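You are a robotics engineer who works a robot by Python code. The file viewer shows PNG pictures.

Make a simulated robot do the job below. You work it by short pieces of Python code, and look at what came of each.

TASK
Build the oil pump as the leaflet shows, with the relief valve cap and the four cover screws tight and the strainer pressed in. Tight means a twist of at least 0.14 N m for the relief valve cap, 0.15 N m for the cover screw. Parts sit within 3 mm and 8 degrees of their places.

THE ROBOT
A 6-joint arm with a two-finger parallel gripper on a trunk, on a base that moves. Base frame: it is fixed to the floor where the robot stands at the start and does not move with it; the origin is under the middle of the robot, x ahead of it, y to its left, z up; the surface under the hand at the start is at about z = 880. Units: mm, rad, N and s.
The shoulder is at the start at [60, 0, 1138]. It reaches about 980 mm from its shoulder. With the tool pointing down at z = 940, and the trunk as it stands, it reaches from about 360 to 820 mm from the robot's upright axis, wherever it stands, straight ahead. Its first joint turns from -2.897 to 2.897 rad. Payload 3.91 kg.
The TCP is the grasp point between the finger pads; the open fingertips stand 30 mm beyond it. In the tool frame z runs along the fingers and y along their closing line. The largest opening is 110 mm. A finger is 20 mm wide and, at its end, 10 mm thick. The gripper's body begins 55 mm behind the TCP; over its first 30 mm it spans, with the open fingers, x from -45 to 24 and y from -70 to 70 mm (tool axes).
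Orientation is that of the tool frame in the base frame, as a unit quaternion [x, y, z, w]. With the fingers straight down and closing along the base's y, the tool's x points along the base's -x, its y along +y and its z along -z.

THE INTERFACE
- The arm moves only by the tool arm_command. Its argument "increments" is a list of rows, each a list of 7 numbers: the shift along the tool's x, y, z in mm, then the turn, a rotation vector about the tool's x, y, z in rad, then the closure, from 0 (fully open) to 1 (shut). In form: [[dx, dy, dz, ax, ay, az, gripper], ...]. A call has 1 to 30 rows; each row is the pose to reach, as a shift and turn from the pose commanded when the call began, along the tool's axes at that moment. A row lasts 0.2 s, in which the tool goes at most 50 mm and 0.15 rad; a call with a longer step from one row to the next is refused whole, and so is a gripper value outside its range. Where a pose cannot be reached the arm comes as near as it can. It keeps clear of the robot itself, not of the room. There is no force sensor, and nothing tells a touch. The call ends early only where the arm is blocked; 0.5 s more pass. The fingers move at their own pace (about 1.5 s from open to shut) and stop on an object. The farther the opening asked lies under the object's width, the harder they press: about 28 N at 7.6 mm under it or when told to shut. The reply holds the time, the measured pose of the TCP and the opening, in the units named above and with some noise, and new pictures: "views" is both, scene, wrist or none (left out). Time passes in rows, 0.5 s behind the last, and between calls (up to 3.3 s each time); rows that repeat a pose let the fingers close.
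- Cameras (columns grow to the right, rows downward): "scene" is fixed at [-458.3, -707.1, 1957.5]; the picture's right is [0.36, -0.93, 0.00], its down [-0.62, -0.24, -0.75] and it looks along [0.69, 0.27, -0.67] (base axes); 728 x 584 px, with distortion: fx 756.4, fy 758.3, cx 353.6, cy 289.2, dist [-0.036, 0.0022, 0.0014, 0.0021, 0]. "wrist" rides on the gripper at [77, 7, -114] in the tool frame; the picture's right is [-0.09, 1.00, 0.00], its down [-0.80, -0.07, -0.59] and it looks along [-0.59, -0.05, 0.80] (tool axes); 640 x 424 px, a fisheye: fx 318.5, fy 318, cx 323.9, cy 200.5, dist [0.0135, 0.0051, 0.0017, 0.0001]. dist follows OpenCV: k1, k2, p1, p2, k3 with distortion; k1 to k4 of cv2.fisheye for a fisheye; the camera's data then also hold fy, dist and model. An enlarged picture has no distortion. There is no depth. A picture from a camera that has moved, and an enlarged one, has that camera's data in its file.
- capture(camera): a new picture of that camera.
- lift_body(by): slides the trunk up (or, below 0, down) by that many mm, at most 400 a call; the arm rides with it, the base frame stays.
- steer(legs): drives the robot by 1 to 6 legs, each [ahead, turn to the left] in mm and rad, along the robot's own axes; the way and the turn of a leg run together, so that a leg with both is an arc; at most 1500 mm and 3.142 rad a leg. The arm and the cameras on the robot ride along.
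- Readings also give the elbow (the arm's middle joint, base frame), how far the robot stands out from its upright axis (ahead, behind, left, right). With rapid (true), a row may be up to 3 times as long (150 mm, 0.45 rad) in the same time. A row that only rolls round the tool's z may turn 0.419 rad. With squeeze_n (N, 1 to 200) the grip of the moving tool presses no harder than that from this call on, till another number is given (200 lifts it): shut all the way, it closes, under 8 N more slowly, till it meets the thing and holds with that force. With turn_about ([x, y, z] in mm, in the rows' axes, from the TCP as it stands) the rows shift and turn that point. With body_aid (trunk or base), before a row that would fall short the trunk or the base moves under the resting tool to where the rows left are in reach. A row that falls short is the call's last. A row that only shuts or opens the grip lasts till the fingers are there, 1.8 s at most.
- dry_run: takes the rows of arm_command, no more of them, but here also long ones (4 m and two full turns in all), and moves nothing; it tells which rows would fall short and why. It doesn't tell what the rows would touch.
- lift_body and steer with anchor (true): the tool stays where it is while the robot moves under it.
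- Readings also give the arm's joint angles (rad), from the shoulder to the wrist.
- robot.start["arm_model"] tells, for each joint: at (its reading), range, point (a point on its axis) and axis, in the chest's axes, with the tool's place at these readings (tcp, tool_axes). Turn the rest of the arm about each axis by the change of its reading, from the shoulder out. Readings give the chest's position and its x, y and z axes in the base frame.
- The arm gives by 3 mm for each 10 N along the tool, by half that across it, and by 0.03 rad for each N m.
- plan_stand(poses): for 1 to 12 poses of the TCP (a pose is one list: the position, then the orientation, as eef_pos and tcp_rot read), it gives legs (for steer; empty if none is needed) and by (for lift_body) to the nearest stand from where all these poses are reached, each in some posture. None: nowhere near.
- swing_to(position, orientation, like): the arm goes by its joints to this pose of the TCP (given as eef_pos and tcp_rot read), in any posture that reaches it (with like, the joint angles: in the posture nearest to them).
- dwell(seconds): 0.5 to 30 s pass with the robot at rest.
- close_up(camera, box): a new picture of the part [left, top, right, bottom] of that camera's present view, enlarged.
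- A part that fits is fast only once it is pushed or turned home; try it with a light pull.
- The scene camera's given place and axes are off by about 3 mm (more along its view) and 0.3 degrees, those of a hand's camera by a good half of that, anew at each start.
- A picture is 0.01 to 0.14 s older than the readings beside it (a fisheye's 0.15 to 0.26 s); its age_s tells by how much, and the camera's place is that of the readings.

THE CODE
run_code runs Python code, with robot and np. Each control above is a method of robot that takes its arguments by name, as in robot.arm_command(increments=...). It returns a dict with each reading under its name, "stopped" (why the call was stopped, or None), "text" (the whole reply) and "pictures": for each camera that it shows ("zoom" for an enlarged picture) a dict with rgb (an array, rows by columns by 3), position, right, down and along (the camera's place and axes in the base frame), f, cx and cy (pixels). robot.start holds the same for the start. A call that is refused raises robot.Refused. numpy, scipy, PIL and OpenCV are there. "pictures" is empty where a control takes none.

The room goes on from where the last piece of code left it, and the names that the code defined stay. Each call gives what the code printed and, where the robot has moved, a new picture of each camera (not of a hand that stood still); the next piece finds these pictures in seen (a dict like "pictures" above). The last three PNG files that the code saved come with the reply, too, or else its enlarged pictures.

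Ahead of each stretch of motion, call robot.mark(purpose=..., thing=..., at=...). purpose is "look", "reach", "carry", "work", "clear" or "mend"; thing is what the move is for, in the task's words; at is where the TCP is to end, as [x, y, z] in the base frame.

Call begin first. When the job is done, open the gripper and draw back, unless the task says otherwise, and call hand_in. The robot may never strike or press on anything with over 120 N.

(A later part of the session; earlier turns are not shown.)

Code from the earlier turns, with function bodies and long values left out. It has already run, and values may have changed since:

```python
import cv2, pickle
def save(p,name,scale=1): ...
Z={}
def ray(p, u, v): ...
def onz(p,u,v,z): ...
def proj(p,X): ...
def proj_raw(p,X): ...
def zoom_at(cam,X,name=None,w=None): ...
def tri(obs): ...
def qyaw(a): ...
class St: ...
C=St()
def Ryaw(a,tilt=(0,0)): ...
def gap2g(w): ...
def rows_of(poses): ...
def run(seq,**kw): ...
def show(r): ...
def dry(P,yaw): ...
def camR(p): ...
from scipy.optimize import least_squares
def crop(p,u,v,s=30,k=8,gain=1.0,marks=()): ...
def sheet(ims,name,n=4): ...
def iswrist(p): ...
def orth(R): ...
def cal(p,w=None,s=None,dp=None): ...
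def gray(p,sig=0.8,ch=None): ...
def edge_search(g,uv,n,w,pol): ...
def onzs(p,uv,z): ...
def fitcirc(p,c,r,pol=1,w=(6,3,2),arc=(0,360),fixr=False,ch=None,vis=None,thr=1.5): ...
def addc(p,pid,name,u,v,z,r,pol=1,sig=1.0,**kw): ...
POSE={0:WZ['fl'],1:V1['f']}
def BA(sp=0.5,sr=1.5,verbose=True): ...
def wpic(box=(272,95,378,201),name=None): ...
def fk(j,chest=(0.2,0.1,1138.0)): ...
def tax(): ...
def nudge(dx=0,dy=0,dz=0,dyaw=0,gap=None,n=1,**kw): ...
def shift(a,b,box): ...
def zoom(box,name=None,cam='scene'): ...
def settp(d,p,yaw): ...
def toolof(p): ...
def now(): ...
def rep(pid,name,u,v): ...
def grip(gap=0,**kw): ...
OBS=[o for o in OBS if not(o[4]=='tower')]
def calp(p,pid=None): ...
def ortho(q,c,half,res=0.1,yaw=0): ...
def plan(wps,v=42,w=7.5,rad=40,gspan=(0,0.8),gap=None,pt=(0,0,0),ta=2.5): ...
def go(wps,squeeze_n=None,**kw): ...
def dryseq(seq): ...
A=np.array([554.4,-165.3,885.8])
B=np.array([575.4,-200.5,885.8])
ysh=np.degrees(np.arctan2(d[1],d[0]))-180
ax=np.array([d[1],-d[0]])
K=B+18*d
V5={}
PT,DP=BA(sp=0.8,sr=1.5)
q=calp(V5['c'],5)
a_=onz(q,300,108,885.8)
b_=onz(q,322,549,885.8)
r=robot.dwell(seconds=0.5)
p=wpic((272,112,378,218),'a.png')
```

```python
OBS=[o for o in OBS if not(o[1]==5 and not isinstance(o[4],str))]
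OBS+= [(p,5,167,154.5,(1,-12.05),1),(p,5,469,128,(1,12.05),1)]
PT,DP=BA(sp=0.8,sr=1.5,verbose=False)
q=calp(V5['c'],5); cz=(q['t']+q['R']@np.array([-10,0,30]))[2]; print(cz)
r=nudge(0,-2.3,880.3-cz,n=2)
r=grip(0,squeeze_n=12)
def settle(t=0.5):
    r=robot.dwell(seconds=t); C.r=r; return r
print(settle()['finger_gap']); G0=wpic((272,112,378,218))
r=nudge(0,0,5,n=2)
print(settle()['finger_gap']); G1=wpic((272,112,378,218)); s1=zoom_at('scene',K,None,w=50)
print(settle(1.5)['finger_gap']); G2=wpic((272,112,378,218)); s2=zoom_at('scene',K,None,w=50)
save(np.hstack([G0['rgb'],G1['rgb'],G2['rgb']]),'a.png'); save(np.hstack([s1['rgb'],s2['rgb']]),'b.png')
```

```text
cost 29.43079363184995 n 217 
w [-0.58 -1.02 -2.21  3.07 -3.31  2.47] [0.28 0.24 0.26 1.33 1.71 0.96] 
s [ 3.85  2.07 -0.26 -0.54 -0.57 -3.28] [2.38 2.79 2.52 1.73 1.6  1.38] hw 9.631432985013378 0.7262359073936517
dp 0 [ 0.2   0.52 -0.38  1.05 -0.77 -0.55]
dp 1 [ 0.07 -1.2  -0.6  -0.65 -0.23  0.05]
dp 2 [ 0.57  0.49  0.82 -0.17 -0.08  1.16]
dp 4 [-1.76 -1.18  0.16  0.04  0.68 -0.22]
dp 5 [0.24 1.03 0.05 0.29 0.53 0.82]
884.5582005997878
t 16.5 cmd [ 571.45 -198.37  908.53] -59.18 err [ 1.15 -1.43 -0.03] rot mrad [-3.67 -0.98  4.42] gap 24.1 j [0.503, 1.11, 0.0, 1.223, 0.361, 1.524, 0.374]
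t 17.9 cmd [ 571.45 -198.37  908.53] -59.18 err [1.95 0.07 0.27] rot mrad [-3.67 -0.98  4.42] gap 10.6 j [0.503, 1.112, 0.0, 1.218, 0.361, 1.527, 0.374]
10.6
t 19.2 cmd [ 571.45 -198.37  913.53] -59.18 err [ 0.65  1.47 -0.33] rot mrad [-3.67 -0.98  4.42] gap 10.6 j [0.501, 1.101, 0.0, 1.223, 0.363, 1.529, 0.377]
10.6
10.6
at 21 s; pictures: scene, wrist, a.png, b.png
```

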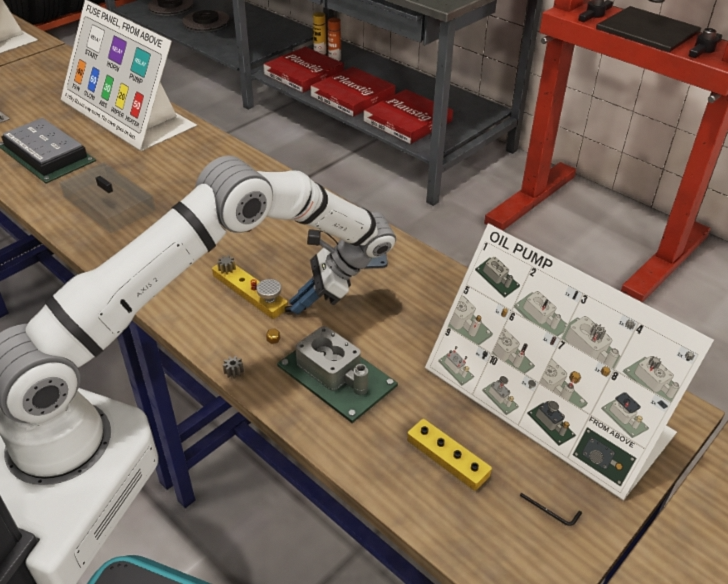

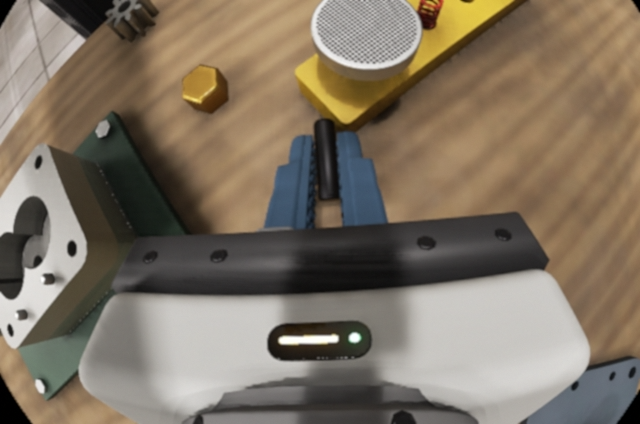

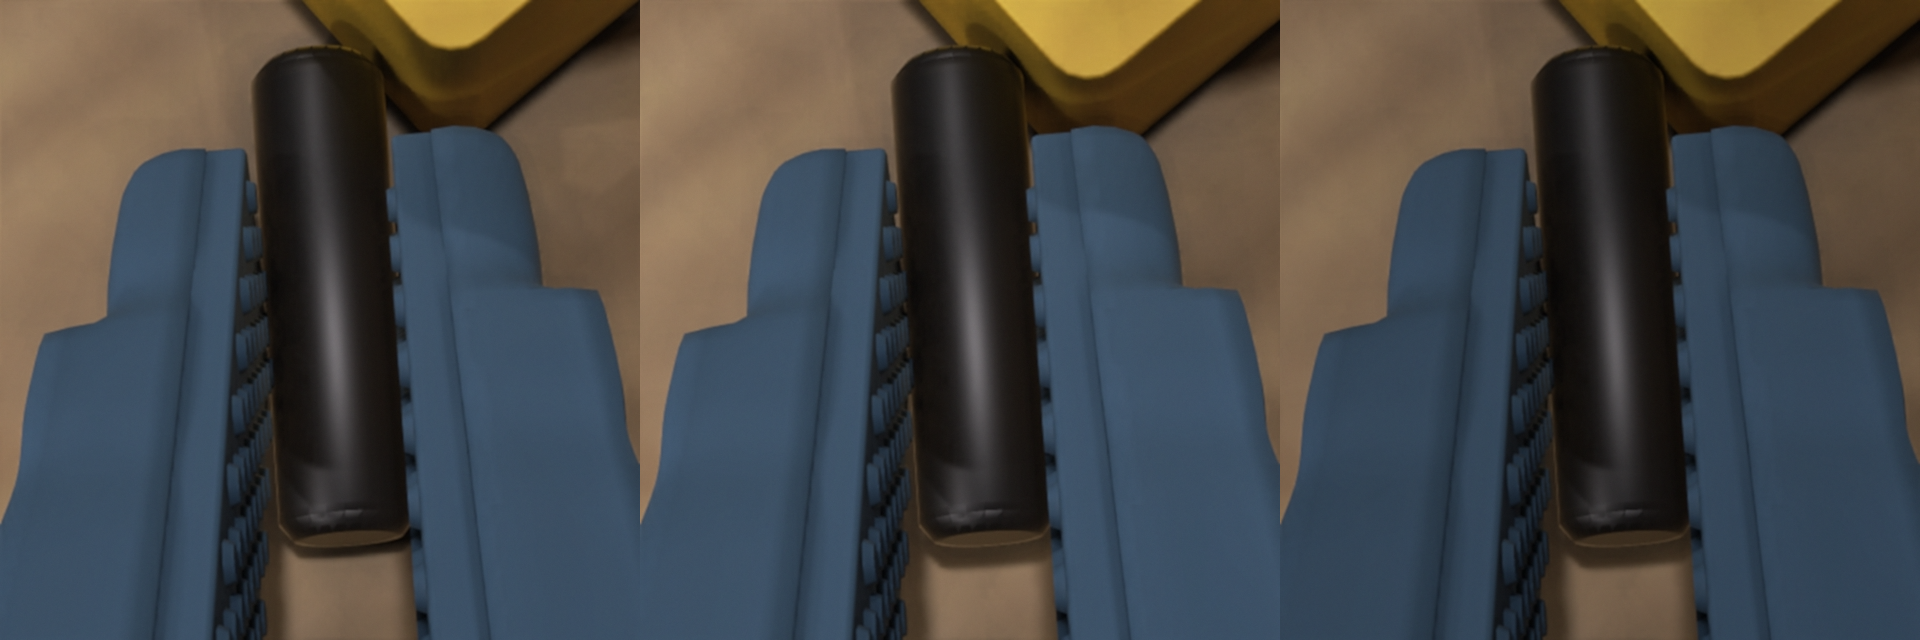

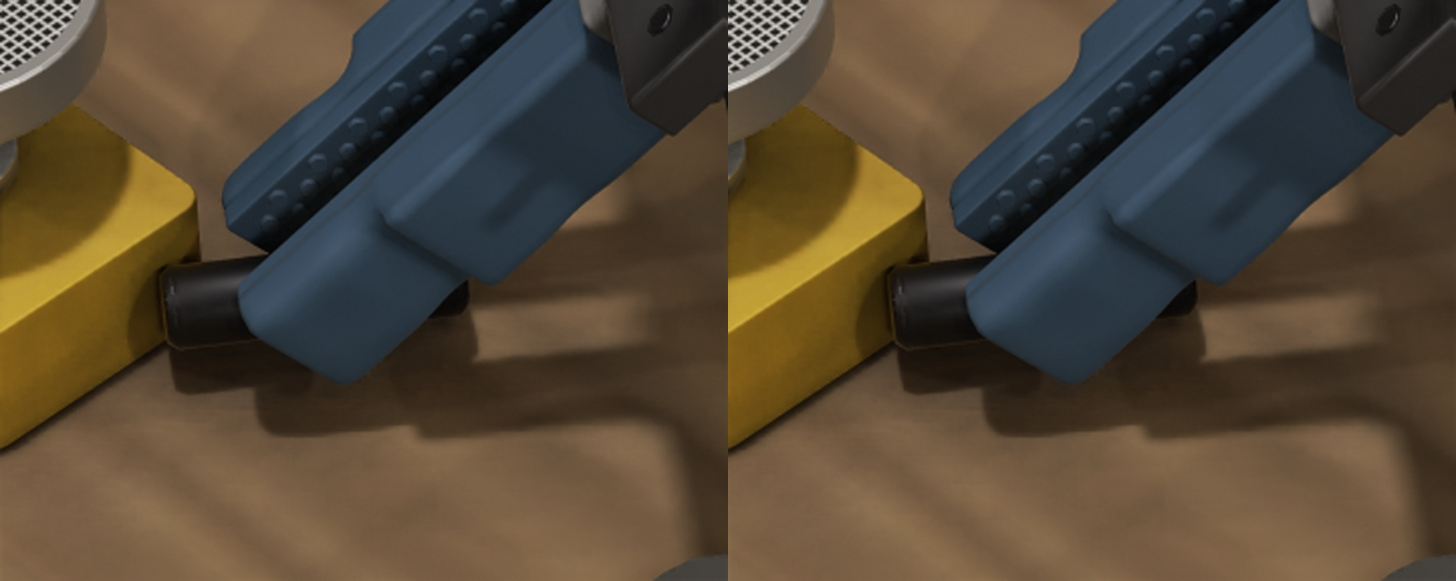

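```python
At=(9.3,0,41.7); SP=np.array([655,-330.])
seq=plan([(568,-188,918,ysh,*(38*ax)),(SP[0],SP[1],920,ysh,*(-45*ax)),(SP[0],SP[1],884,ysh,*(-45*ax))],pt=At,rad=25,v=25,w=7)
print(len(seq),dryseq(seq),seq[-1][0])
robot.mark(purpose='mend',thing='idler shaft',at=[float(x) for x in seq[-1][0]])
r=run(seq); print(settle()['finger_gap'])
G3=wpic((272,112,378,218),'a.png'); s3=zoom_at('scene',[*SP,900],'b.png',w=50)
```

```text
17 every row is in reach [ 643.26 -310.33  920.06]
t 24.8 cmd [ 643.26 -310.33  920.06] -59.18 err [ 0.04  0.83 -0.16] rot mrad [ 4.63 -0.44  0.29] gap 10.6 j [0.351, 0.862, 0.0, 1.77, -1.859, 0.48, 2.417]
10.6
at 25 s; pictures: scene, wrist, a.png, b.png
```

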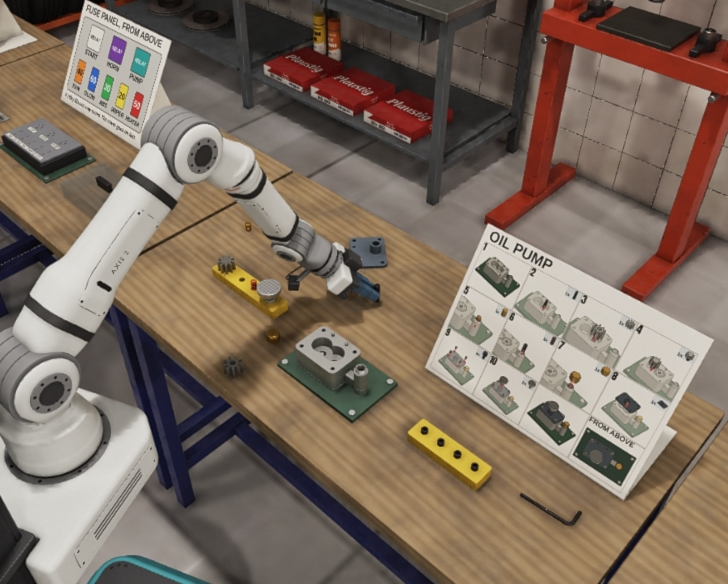

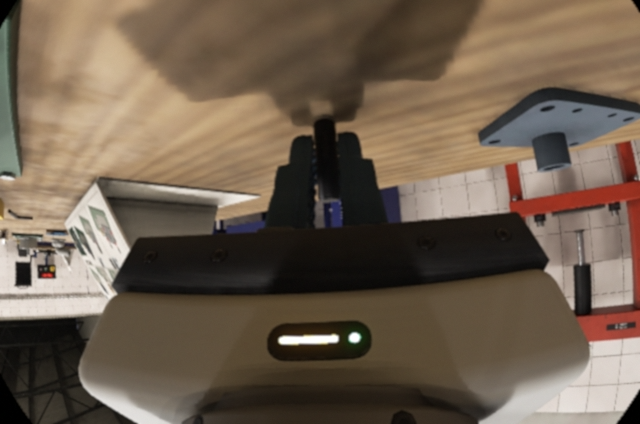

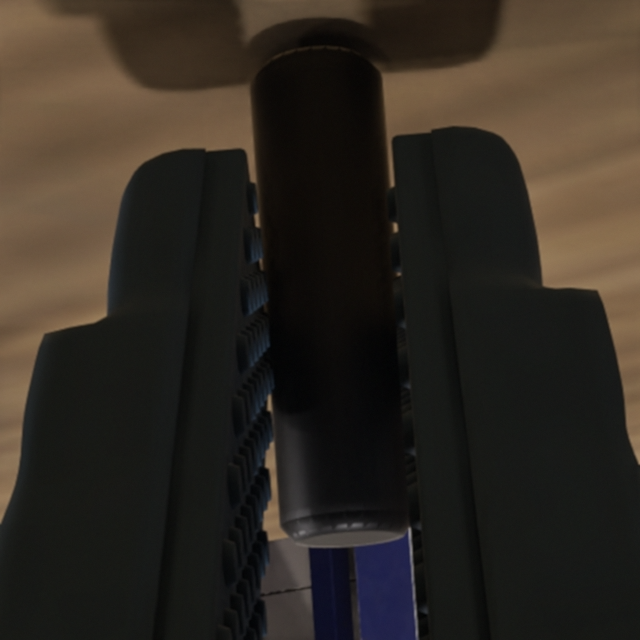

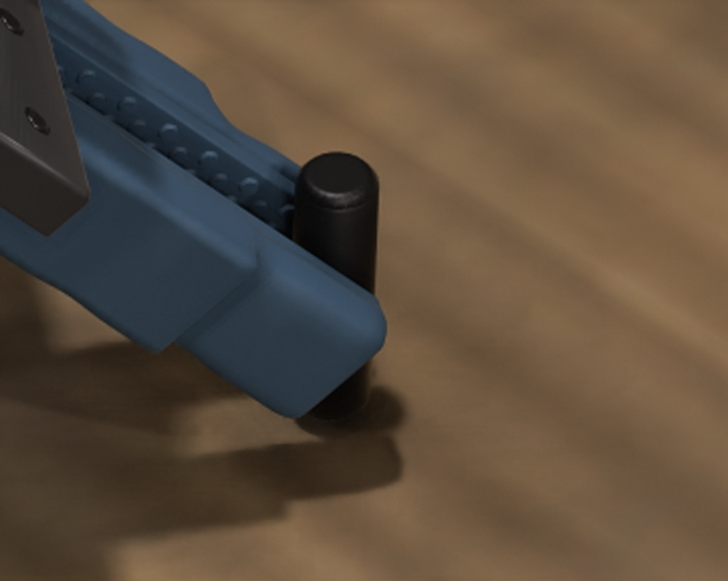

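```python
print(proj(cal(s3),[*SP,925]),proj(cal(s3),[*SP,884]),proj(cal(G3),[*SP,925]),proj(cal(G3),[*SP,884]))
r=nudge(0,0,-4.3,n=3)
s4=zoom_at('scene',[*SP,900],None,w=50)
r=grip(26); settle()
s5=zoom_at('scene',[*SP,900],None,w=50); G4=wpic((272,112,378,218),'a.png')
save(np.hstack([s4['rgb'],s5['rgb']]),'b.png')
```

```text
[346.33 178.05] [340.07 391.33] [348.4 538.5] [318.25  87.83]
t 26.1 cmd [ 643.26 -310.33  915.76] -59.18 err [ 0.24 -0.17  2.74] rot mrad [ 1.76 -3.95  1.74] gap 10.6 j [0.351, 0.867, 0.0, 1.77, -1.874, 0.483, 2.433]
t 27.0 cmd [ 643.26 -310.33  915.76] -59.18 err [0.14 0.63 0.14] rot mrad [ 1.76 -3.95  1.74] gap 25.8 j [0.351, 0.871, 0.0, 1.77, -1.883, 0.485, 2.443]
at 28 s; pictures: scene, wrist, a.png, b.png
```

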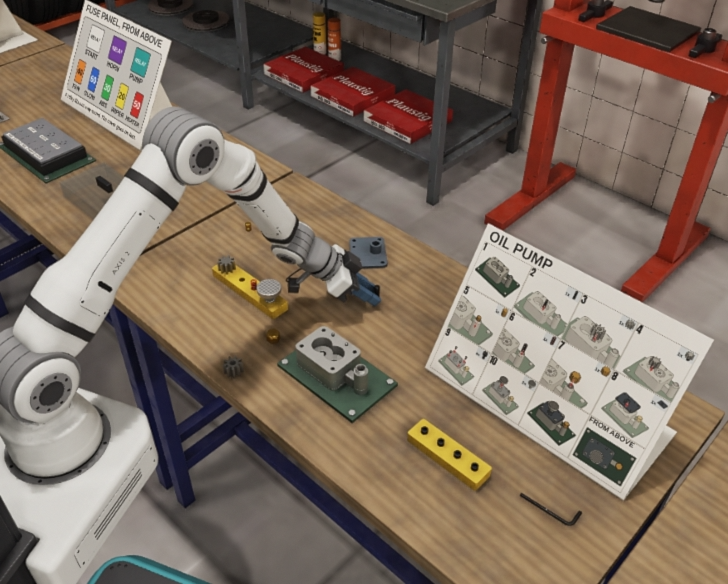

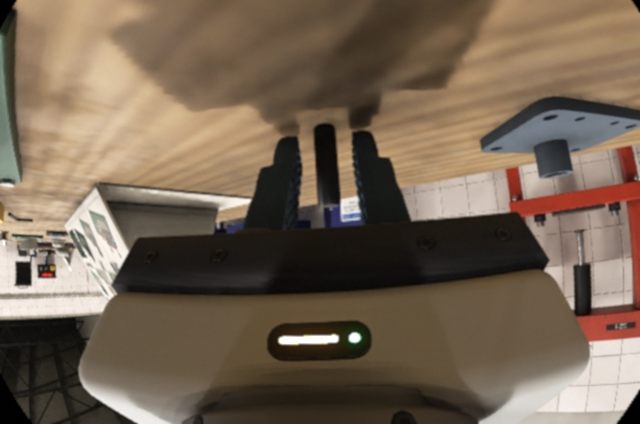

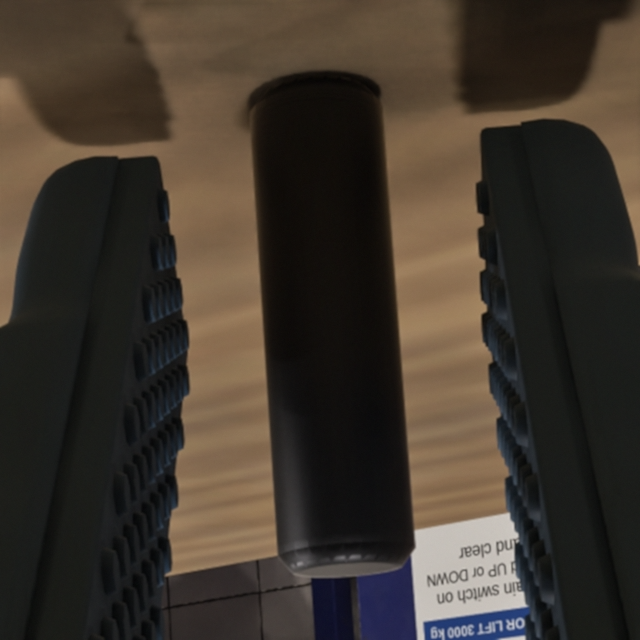

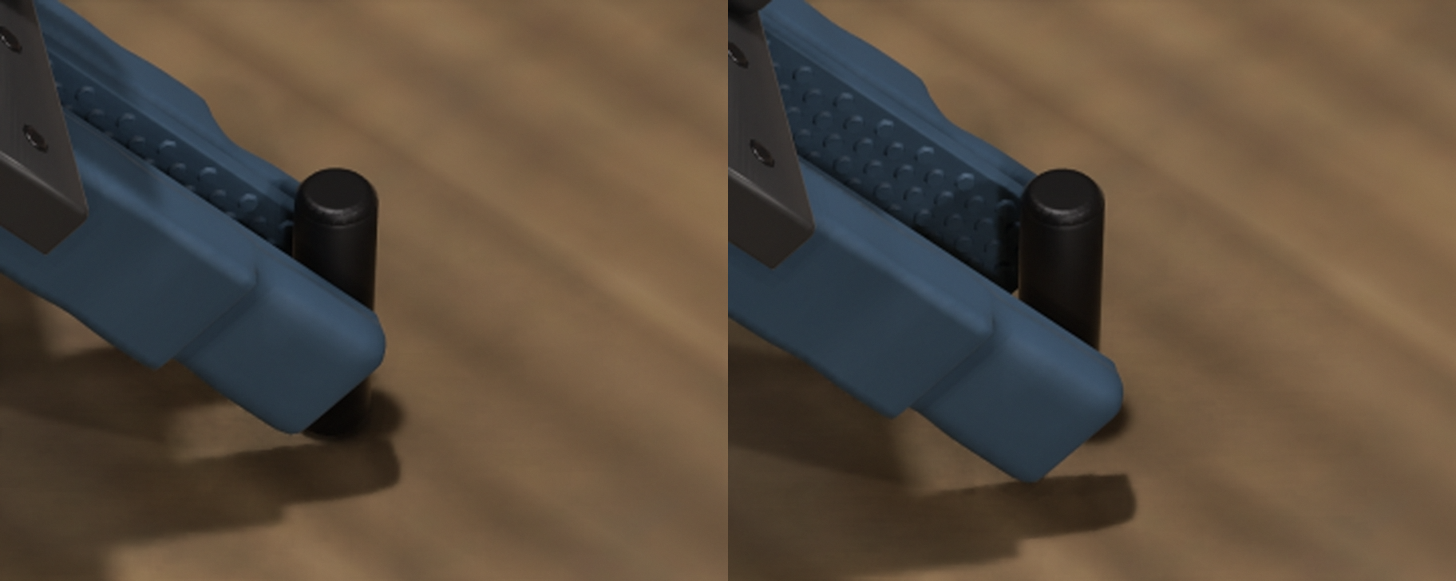

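```python
POSE[6]=G4
OBS+=[(s5,'S',334,190,'shaft2',2),(G4,6,346,563,'shaft2',2)]
g=zoom([480,85,586,191],'a.png','wrist'); Z['cover2']=zoom_at('scene',[792,-253,888],'b.png',w=60)
V6={'cov':g}
print(tri([(cal(s5),334,190),(cal(G4),346,563)]))
q=cal(G4); X=tri([(cal(s5),334,190),(cal(G4),346,563)])[0]
for z in (880,881,882):
    a=np.radians(np.arange(0,360,5)); uv=proj(q,np.c_[X[0]+4.8*np.cos(a),X[1]+4.8*np.sin(a),z+0*a]);  uv2=proj(q,np.c_[X[0]+5.8*np.cos(a),X[1]+5.8*np.sin(a),z+1+0*a]); print(z,uv[:,1].min(),uv2[:,1].min())
```

```text
(array([ 653.89, -328.59,  923.11]), array([0.07, 0.07]))
880 61.803403644779394 68.17146556617769
881 72.81483433162049 79.26677433512828
882 83.84644253123787 90.38255848049204
at 28 s; pictures: a.png, b.png
```

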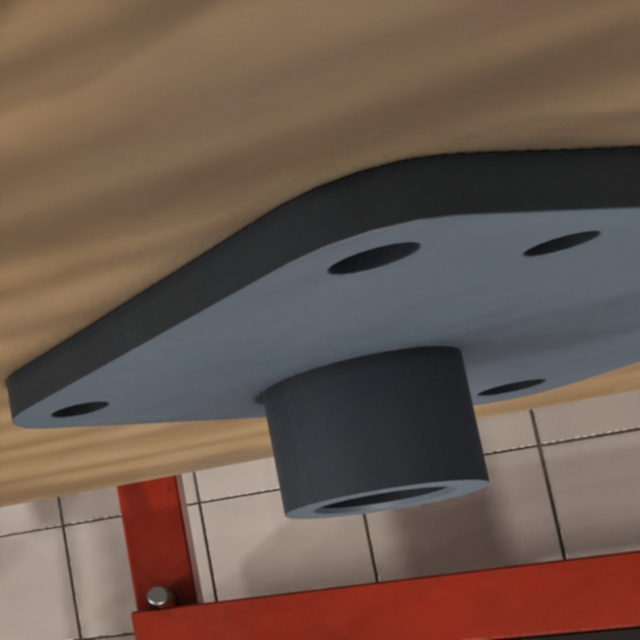

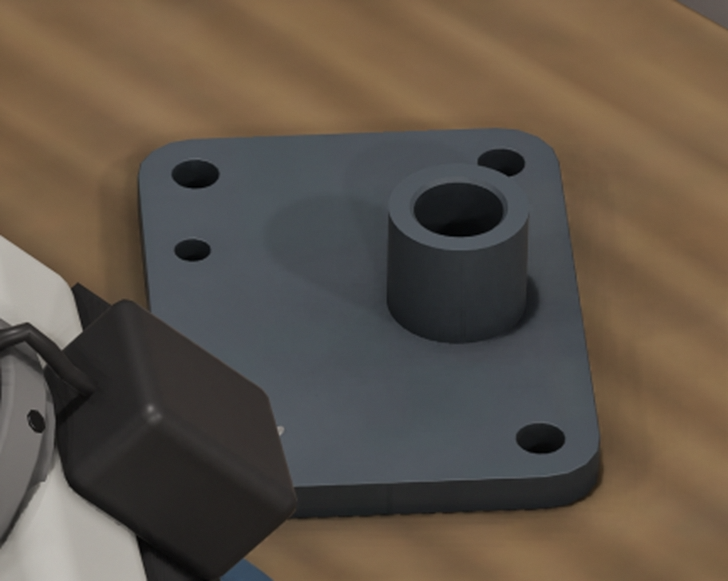

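```python
for n,uv in (('c1',(310,349)),('c2',(466,343)),('c3',(447,206)),('c4',(296,212)),('cd1',(300,310)),('cd2',(294,250))):
    if n in('c1','c2','c3','cd1'): addc(Z['cover'],'S',n,*uv,888,4.3 if len(n)==2 else 3.3,sig=0.7)
OBS+=[(g,6,374,258,'c1',1.5),(g,6,80,409,'c2',1.5),(g,6,512,387,'c3',1.5),(g,6,562,243,'cd1',1.5)]
PT,DP=BA(sp=0.8,sr=2)
X=PT['shaft2']; tip=(0,0,30)
seq=plan([(X[0]-2,X[1]+3,903,ysh+8,*(-28*ax)),(X[0],X[1],X[2]-12,-22.7,0,0)],pt=tip,rad=25,v=10,w=6)
print(len(seq),dryseq(seq))
for p,y,g_,t in seq:
    R=Ryaw(y,t); print(R.inv().apply(X-p),R.inv().apply(X-[0,0,20]-p),(p+R.apply([10,0,30]))[2])
```

```text
S c1 [ 746.61 -247.47  888.  ] 4.38 0.003 90 [-0.85  0.2 ]
S c2 [ 770.73 -300.15  888.  ] 4.37 0.004 90 [-0.02  0.24]
S c3 [ 845.11 -265.93  888.  ] 4.36 0.057 72 [-0.37  0.59]
S cd1 [ 766.59 -236.06  888.  ] 3.3 0.009 90 [-0.25  0.03]
cost 29.448119220645644 n 243 
w [-0.57 -1.07 -2.25  2.76 -3.27  2.44] [0.29 0.24 0.26 1.34 1.8  0.98] 
s [ 3.7   2.49  0.52 -0.88 -0.24 -3.67] [2.4  2.75 2.35 1.65 1.53 1.36] hw 9.632948643830705 0.7312442638336256
dp 0 [ 0.19  0.39 -0.26  1.08 -1.01 -0.66]
dp 1 [ 0.1  -1.3  -0.65 -0.96 -0.41  0.05]
dp 2 [ 0.6   0.37  0.79 -0.28 -0.1   1.45]
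dp 4 [-1.71 -1.29  0.08 -0.02  1.05 -0.39]
dp 5 [ 0.29  0.98 -0.01  0.26  0.79  1.24]
dp 6 [-0.11  0.35  0.06  0.26 -0.4   0.54]
boltBL [ 512.4  -267.36  893.08]
boltBR [ 443.5  -430.62  893.6 ]
boltFL [ 418.27 -227.24  893.92]
boltFR [ 349.62 -391.17  893.55]
c1 [ 745.88 -248.    888.63]
c2 [ 770.28 -300.56  888.43]
c3 [ 844.34 -266.57  888.45]
cap [ 475.26 -174.87  898.07]
cd1 [ 765.69 -236.71  888.66]
hBL [ 482.1  -281.97  938.03]
hBR [ 450.35 -357.51  938.02]
hFL [ 428.64 -259.56  938.03]
hFR [ 396.98 -335.12  938.02]
igear [ 371.26 -140.93  903.54]
pL [ 445.76 -293.82  937.93]
pR [ 433.5  -323.23  937.82]
shaft [593.01 -45.8  922.9 ]
shaft2 [ 654.02 -328.77  923.04]
spring [577.5  -82.48 921.51]
strainer [ 556.72 -128.42  934.43]
tip0 [593.76   4.73 925.19]
tip1 [600.37  15.5  925.88]
tip2 [612.46  19.25 926.57]
tip3 [623.23  14.14 928.4 ]
tip4 [630.66   2.85 926.42]
tip5 [628.39  -9.8  925.46]
tip6 [618.24 -17.83 924.72]
tip7 [604.52 -17.   925.83]
tip8 [595.18  -8.38 925.39]
  res 0 shaft [1.72 1.54]
  res S cap [-0.6   1.82]
13 every row is in reach
[-19.69  -0.35  10.1 ] [-5.8  -0.24 24.49] 888.1040333688784
[-18.08  -0.72  10.63] [-4.98 -0.29 25.73] 889.9969463514178
[-15.75  -1.18  11.61] [-3.96 -0.31 27.74] 892.9801268935742
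[-13.49  -1.64  12.4 ] [-3.12 -0.34 29.45] 895.7471394423035
[-11.35  -2.01  13.01] [-2.4  -0.35 30.82] 898.1960673626917
[-9.31 -2.23 13.58] [-1.79 -0.34 32.01] 900.4356373848252
[-7.36 -2.25 14.15] [-1.26 -0.3  33.09] 902.5124287374097
[-5.51 -2.09 14.76] [-0.81 -0.22 34.11] 904.4555374903415
[-3.78 -1.73 15.44] [-0.43 -0.13 35.09] 906.285625218518
[-2.22 -1.21 16.24] [-0.16 -0.04 36.1 ] 908.0505128392703
[-0.93 -0.59 17.14] [-0.02  0.01 37.12] 909.6936927101822
[-0.22 -0.15 17.78] [ 0.    0.01 37.78] 910.7100913760745
[ 0.  0. 18.] [ 0.  0. 38.] 911.0446928234487
at 28 s; pictures: scene, wrist
```

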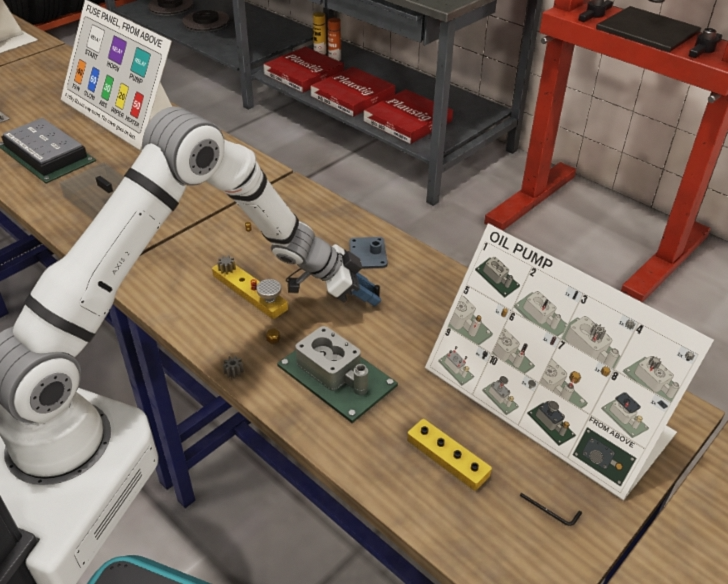

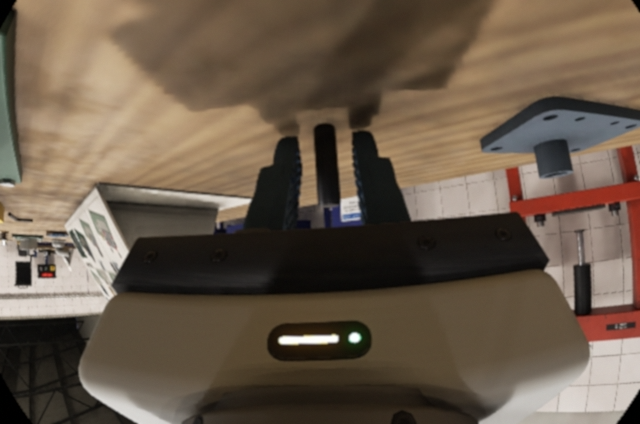

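```python
def withgap(seq,steps):
    """steps: {row index: opening}; the opening is ordered in single steps"""
    g=C.g; out=[]; st={(k if k>=0 else len(seq)+k):v for k,v in steps.items()}
    for i,(p,y,_,t) in enumerate(seq):
        if i in st: g=gap2g(st[i])
        out.append((p,y,g,t))
    return out
robot.mark(purpose='mend',thing='idler shaft',at=[float(x) for x in seq[-1][0]])
r=run(withgap(seq,{0:40,-2:22})); settle()
V7={'c':wpic((272,95,378,201),'a.png'),'s':zoom_at('scene',X-[0,0,15],'b.png',w=50)}
q=cal(V7['c']); print(proj(q,X))
```

```text
t 30.6 cmd [ 654.02 -328.77  941.04] -22.7 err [-2.42  1.17 -0.54] rot mrad [0.   0.   1.79] gap 23.6 j [0.506, 0.984, 0.0, 1.201, 0.0, 0.956, -0.112]
[328.42 413.22]
at 31 s; pictures: scene, wrist, a.png, b.png
```

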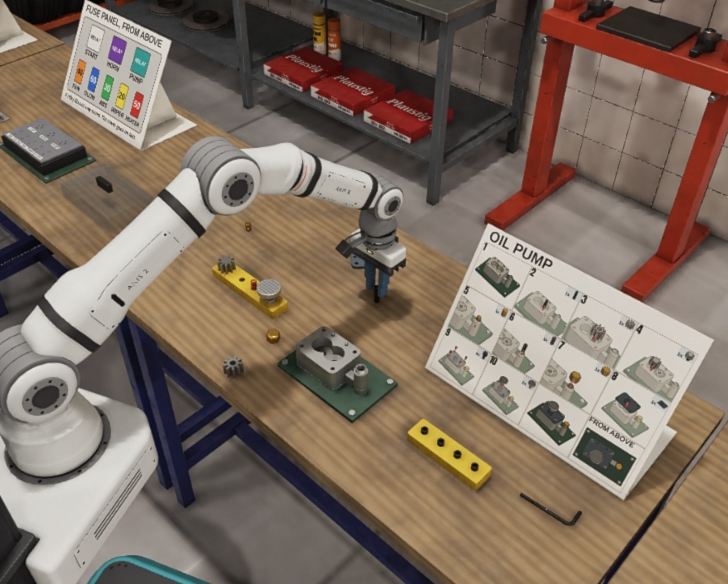

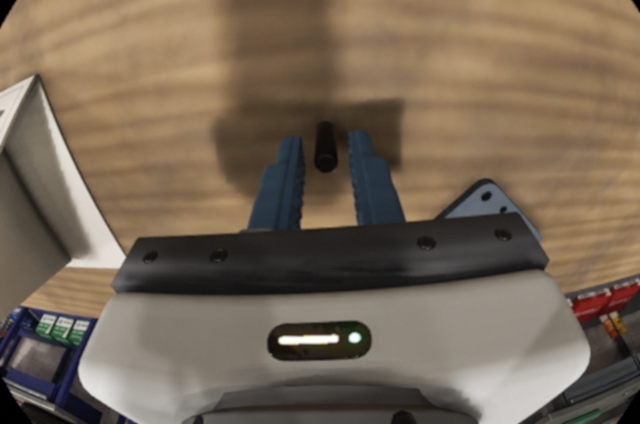

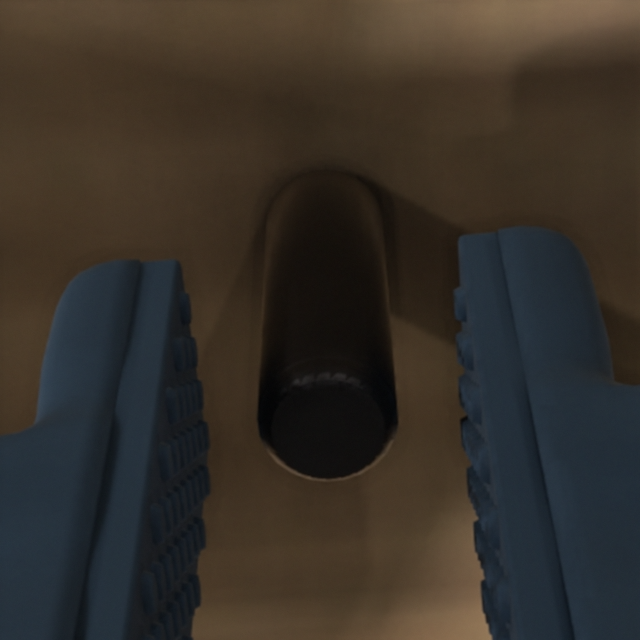

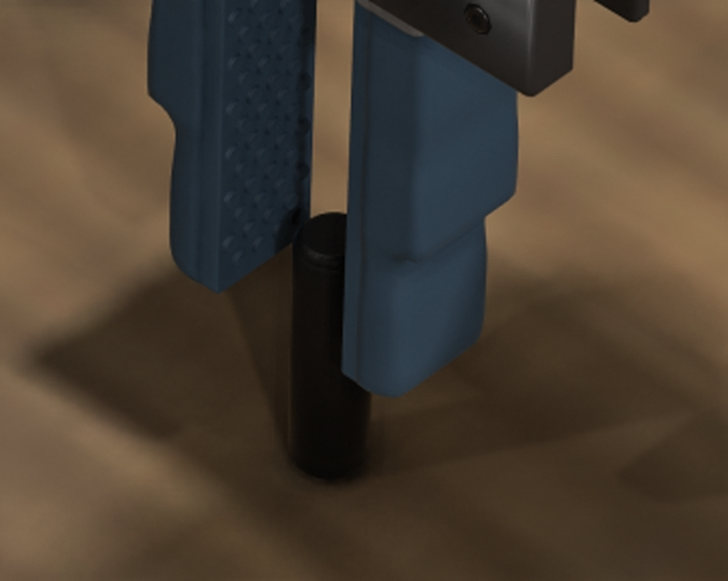

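```python
r=nudge(-1.8,0,0)
r=grip(0,squeeze_n=12); settle()
V8={'c':wpic((272,95,378,201),'a.png'),'s':zoom_at('scene',X-[0,0,15],'b.png',w=50)}
save(np.clip(V8['c']['rgb']*2.5,0,255).astype(np.uint8),'a.png'); save(np.clip(V8['s']['rgb']*2.2,0,255).astype(np.uint8),'b.png')
q=cal(V8['c']); print(proj(q,X))
```

```text
t 31.7 cmd [ 655.68 -329.47  941.04] -22.7 err [-0.18 -0.73 -0.74] rot mrad [ 0.    0.   -0.56] gap 22.6 j [0.506, 0.991, 0.0, 1.189, 0.002, 0.963, -0.112]
t 32.9 cmd [ 655.68 -329.47  941.04] -22.7 err [-0.28 -1.23 -0.44] rot mrad [ 2.36  1.57 -0.56] gap 11.0 j [0.506, 0.991, 0.0, 1.187, 0.002, 0.965, -0.112]
[326.55 394.34]
at 33 s; pictures: scene, wrist, a.png, b.png
```

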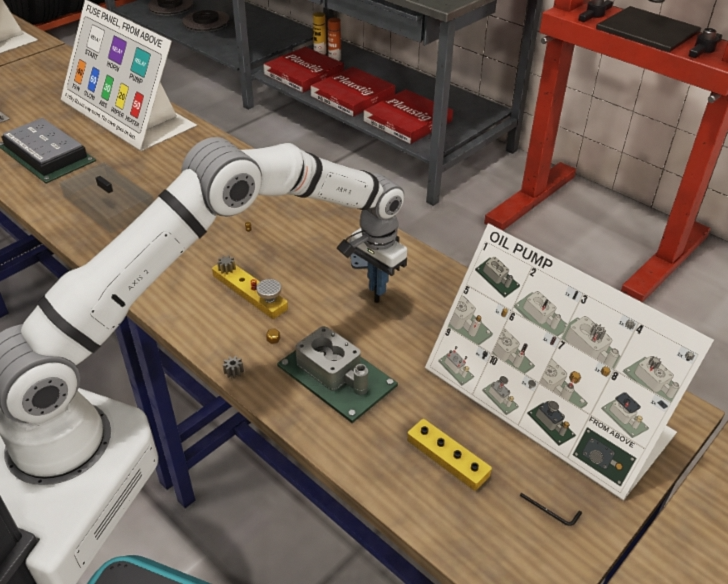

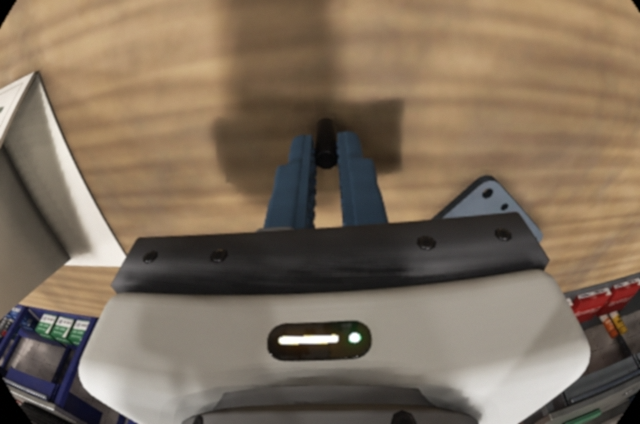

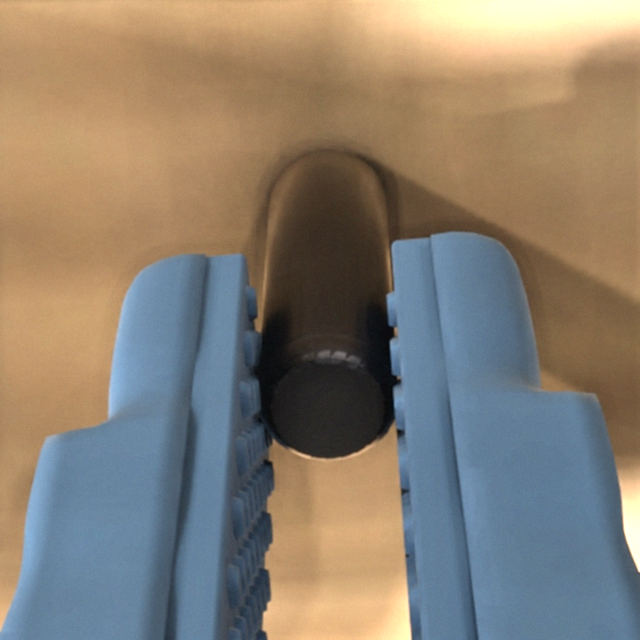

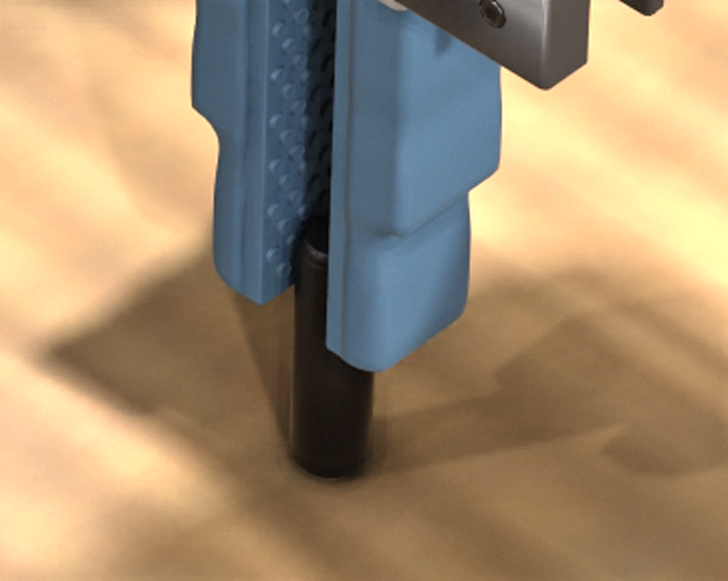

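```python
Bc=np.mean([PT[k] for k in ('hFL','hBL','hBR','hFR')],0); Bc[2]=938.0
lv=PT['hFL']+PT['hBL']-PT['hFR']-PT['hBR']; lv[2]=0; lv/=np.linalg.norm(lv); lu=np.array([lv[1],-lv[0],0]); BY=float(np.degrees(np.arctan2(lu[1],lu[0])))
def bp(u,v,z=938.): return np.array([*(Bc+u*lu+v*lv)[:2],z])
def tob(X): X=np.asarray(X,float); return np.array([(X-Bc)@lu,(X-Bc)@lv,X[2]])
print(Bc,BY)
HOLES={'hFL':(-29,41),'hBL':(29,41),'hBR':(29,-41),'hFR':(-29,-41)}
pR=bp(0,-16)
robot.mark(purpose='carry',thing='idler shaft',at=[float(pR[0]),float(pR[1]),970])
p0=C.p.copy()
r=go([(p0[0],p0[1],1020,BY),(pR[0],pR[1],1028,BY),(pR[0],pR[1],980,BY)],rad=32,v=34); print(settle()['finger_gap'])
V9={'c':wpic((272,85,378,191),'a.png'),'s':zoom_at('scene',pR,'b.png',w=60)}
```

```text
[ 439.52 -308.54  938.  ] -22.764869793375187
t 36.4 cmd [ 433.33 -323.29  980.  ] -22.76 err [ 0.17  0.49 -0.3 ] rot mrad [2.36 1.57 0.57] gap 11.0 j [0.716, 0.555, 0.0, 1.946, 0.003, 0.642, -0.321]
11.0
at 37 s; pictures: scene, wrist, a.png, b.png
```

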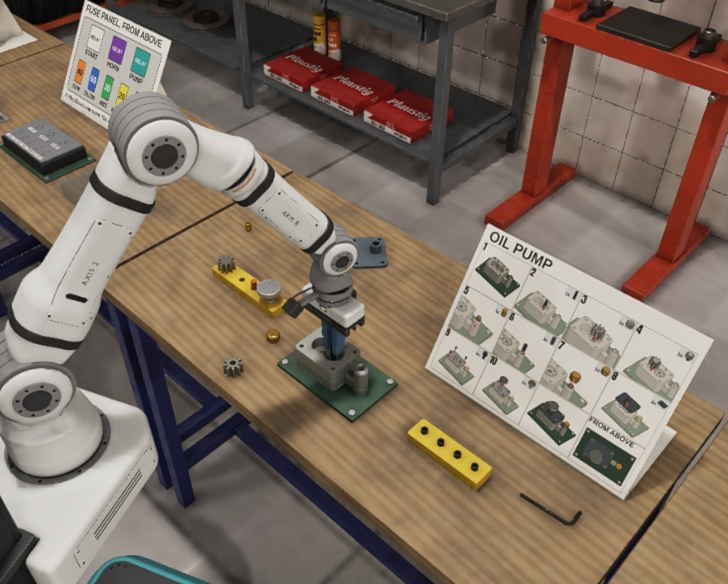

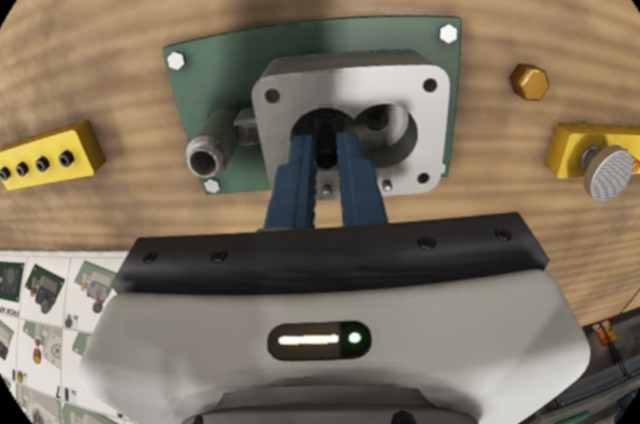

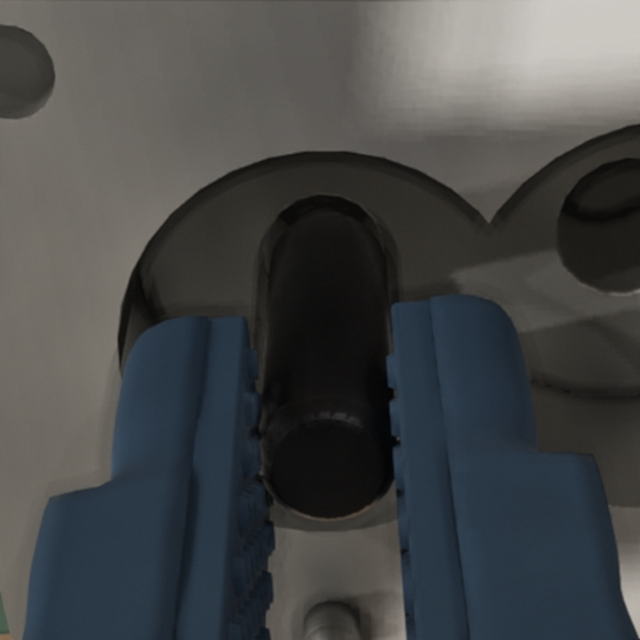

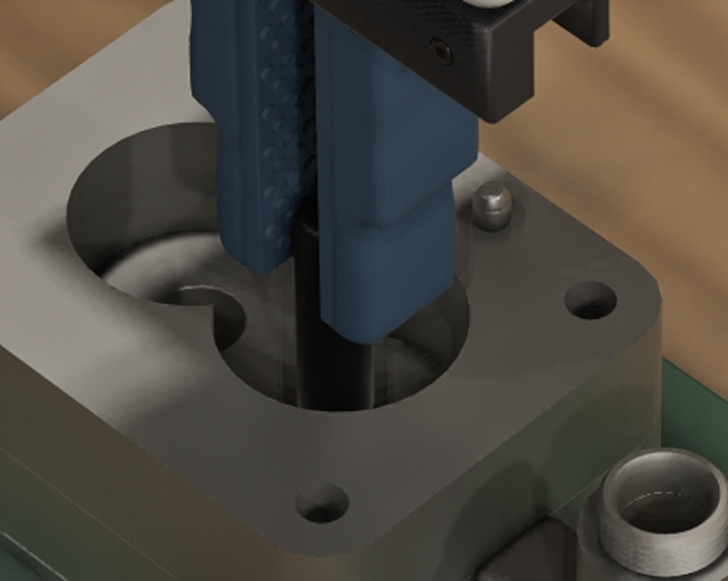

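```python
def locate(feats,pol=1,verbose=True,sr=3.0,w=(22,6,2),arc=(0,360)):
    """feats: list of (centre, radius). Returns dp (hand error against the command) from the wrist camera."""
    raw=robot.capture(camera='wrist')['pictures']['wrist']; raw['tp']=(C.p.copy(),C.R.as_matrix()); rc=cal(raw); ob=[]
    for ft in feats:
        c,r_=ft[:2]; kw=dict(pol=pol,w=w,arc=arc); kw.update(ft[2] if len(ft)>2 else {})
        u,v=proj_raw(rc,c)
        if not(6<u<634 and 6<v<418): print('out',c); continue
        l=np.clip(u-53,0,534); t=np.clip(v-53,0,318); p=zoom([l,t,l+106,t+106],None,'wrist'); q=cal(p)
        cc,rr,e,n=fitcirc(q,c,r_,**kw)
        ok=e<0.06 and abs(rr-r_)<0.3 and n>35
        if verbose or not ok: print('  ',tob(cc)-tob(c),round(rr,2),round(e,3),n,'' if ok else 'BAD')
        if ok: ob.append((p,proj(q,cc),np.array(c)))
    def f(dp): return np.concatenate([(proj(cal(p,dp=dp),c)-uv)/0.5 for p,uv,c in ob]+[dp[:3]/1.5,dp[3:]/sr])
    o=least_squares(f,np.zeros(6)); C.dp=o.x; C.ob=ob
    q=cal(ob[0][0],dp=o.x); tipw=q['t']+q['R']@np.array([0,0,30.])
    print('dp',o.x,'res',np.round(np.abs(o.fun[:-6]).max()*0.5,2),'tip in body',tob(tipw))
    return q['t'],q['R']
BH=[(bp(*HOLES[k]),4.0) for k in ('hFR','hFL','hBL')]
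t,R=locate(BH)
def ring(c,r,R=np.eye(3),n=72):
    a=np.linspace(0,2*np.pi,n); return np.array(c)+r*(np.outer(np.cos(a),R[:,0])+np.outer(np.sin(a),R[:,1]))
def draw(q,curves,gain=1.0,k=2,box=None):
    im=np.clip(q['rgb']*gain,0,255).astype(np.uint8); im=cv2.resize(im,None,fx=k,fy=k,interpolation=cv2.INTER_CUBIC)
    for X,col in curves:
        uv=(proj(q,X)+0.5)*k-0.5
        for u,v in uv: cv2.circle(im,(int(round(u*16)),int(round(v*16))),14,col,-1,cv2.LINE_AA,4)
    if box: im=im[box[1]*k:box[3]*k,box[0]*k:box[2]*k]
    return im
q=cal(V9['c'],dp=C.dp); G=(0,255,0); Rd=(255,0,0); Bl=(0,160,255)
sb=t+R@np.array([0,0,60.]); print('shaft bottom in body',tob(sb))
save(draw(q,[(ring(pR,19.7),G),(ring(bp(0,-16,914),6.15),G),(ring(bp(0,16,914),6.15),G),(ring(sb+[0,0,1],5.8),Rd),(ring(sb,4.8),Rd),(ring(sb+[0,0,42],4.8),Rd),(ring(sb+[0,0,41],5.8),Rd)],3,2,(100,100,640,560)),'a.png')
qs=cal(V9['s'])
save(draw(qs,[(ring(pR,19.7),G),(ring(pR-[0,0,8],5.8),Rd),(ring(bp(-29,-41),4),G),(ring(bp(29,-41),4),G)],2.5,2,(150,180,650,560)),'b.png')
```

```text
[ 0.57 -0.32  0.  ] 4.05 0.023 90 
   [ 0.58 -0.23  0.  ] 4.02 0.023 90 
   [ 0.67 -0.28  0.  ] 4.02 0.0 90 
dp [-0.36  0.46 -0.18  0.48  0.08  0.53] res 0.15 tip in body [ -0.52 -15.71 949.82]
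shaft bottom in body [ -0.52 -15.69 919.82]
at 37 s; pictures: a.png, b.png
```

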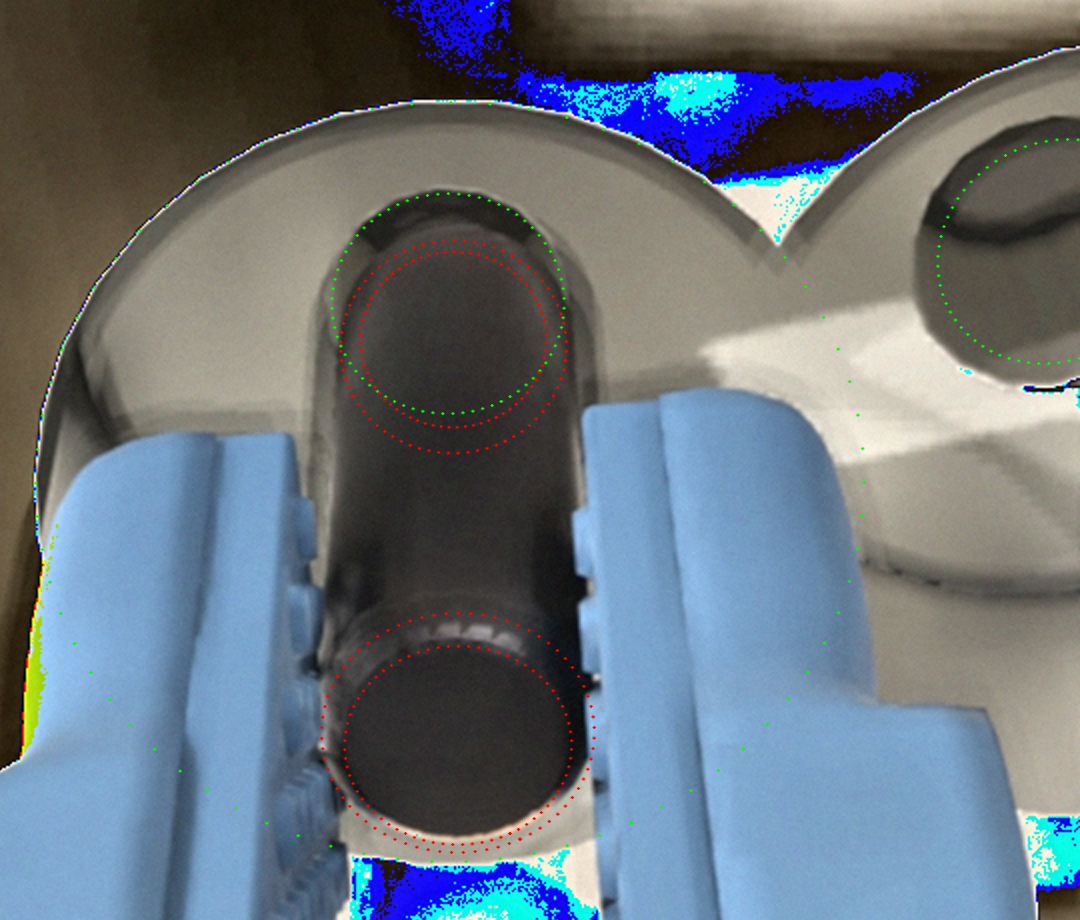

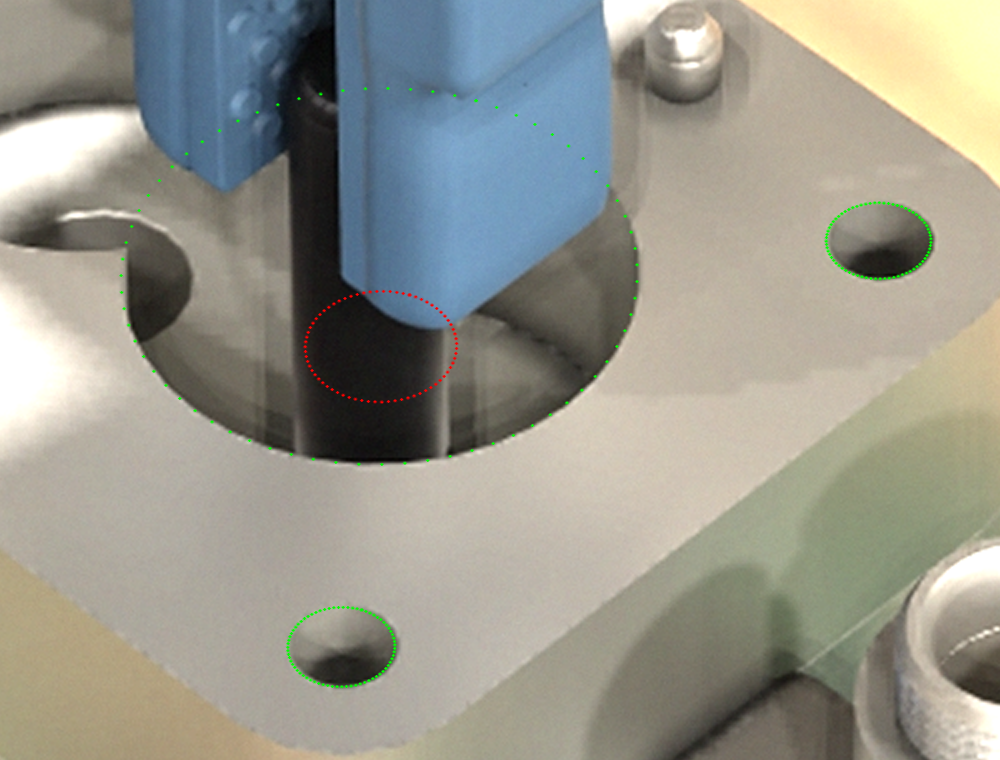

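```python
def draw(q,curves,gain=1.0,k=2,box=None):
    im=np.clip(q['rgb'].astype(float)*gain,0,255).astype(np.uint8); im=cv2.resize(im,None,fx=k,fy=k,interpolation=cv2.INTER_CUBIC)
    for X,col in curves:
        uv=(proj(q,X)+0.5)*k-0.5
        for u,v in uv: cv2.circle(im,(int(round(u*16)),int(round(v*16))),14,col,-1,cv2.LINE_AA,4)
    if box: im=im[box[1]*k:box[3]*k,box[0]*k:box[2]*k]
    return im
def bn(du=0,dv=0,dz=0,dyaw=0,n=1,gap=None,**kw):
    d=du*lu+dv*lv+np.array([0,0,dz]); g=C.g if gap is None else gap2g(gap)
    return run([(C.p+d*k/n,C.yaw+dyaw*k/n,g,C.tilt) for k in range(1,n+1)],**kw)
r=bn(1.0,-0.3,-3.8,n=2); settle()
t,R=locate(BH)
V9={'c':wpic((272,85,378,191)),'s':zoom_at('scene',pR,None,w=60)}
q=cal(V9['c'],dp=C.dp); sb=t+R@np.array([0.6,0,60.]); print('shaft bottom in body',tob(sb))
a=draw(q,[(ring(bp(0,-16,914),6.25),G),(ring(sb+[0,0,1],5.8),Rd),(ring(sb+[0,0,42],4.8),Rd)],3,3,(220,170,440,540))
b=draw(cal(V9['s']),[(ring(pR,19.7),G),(ring(pR-[0,0,8],5.8),Rd)],3,3,(220,170,440,540)); save(np.hstack([a,b]),'a.png')
```

```text
t 37.7 cmd [ 434.13 -323.96  976.2 ] -22.76 err [ 0.47 -0.94 -0.8 ] rot mrad [2.36 1.57 0.57] gap 11.0 j [0.714, 0.562, 0.0, 1.944, 0.003, 0.635, -0.321]
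   [ 0.72 -0.96  0.  ] 4.06 0.022 90 
   [ 0.71 -0.62  0.  ] 4.03 0.023 90 
   [ 0.99 -0.64  0.  ] 4.03 0.005 90 
dp [-0.15  0.95 -0.66  0.45  0.16  0.24] res 0.13 tip in body [  0.48 -15.47 945.54]
shaft bottom in body [ -0.13 -15.46 915.54]
at 38 s; pictures: scene, wrist, a.png
```

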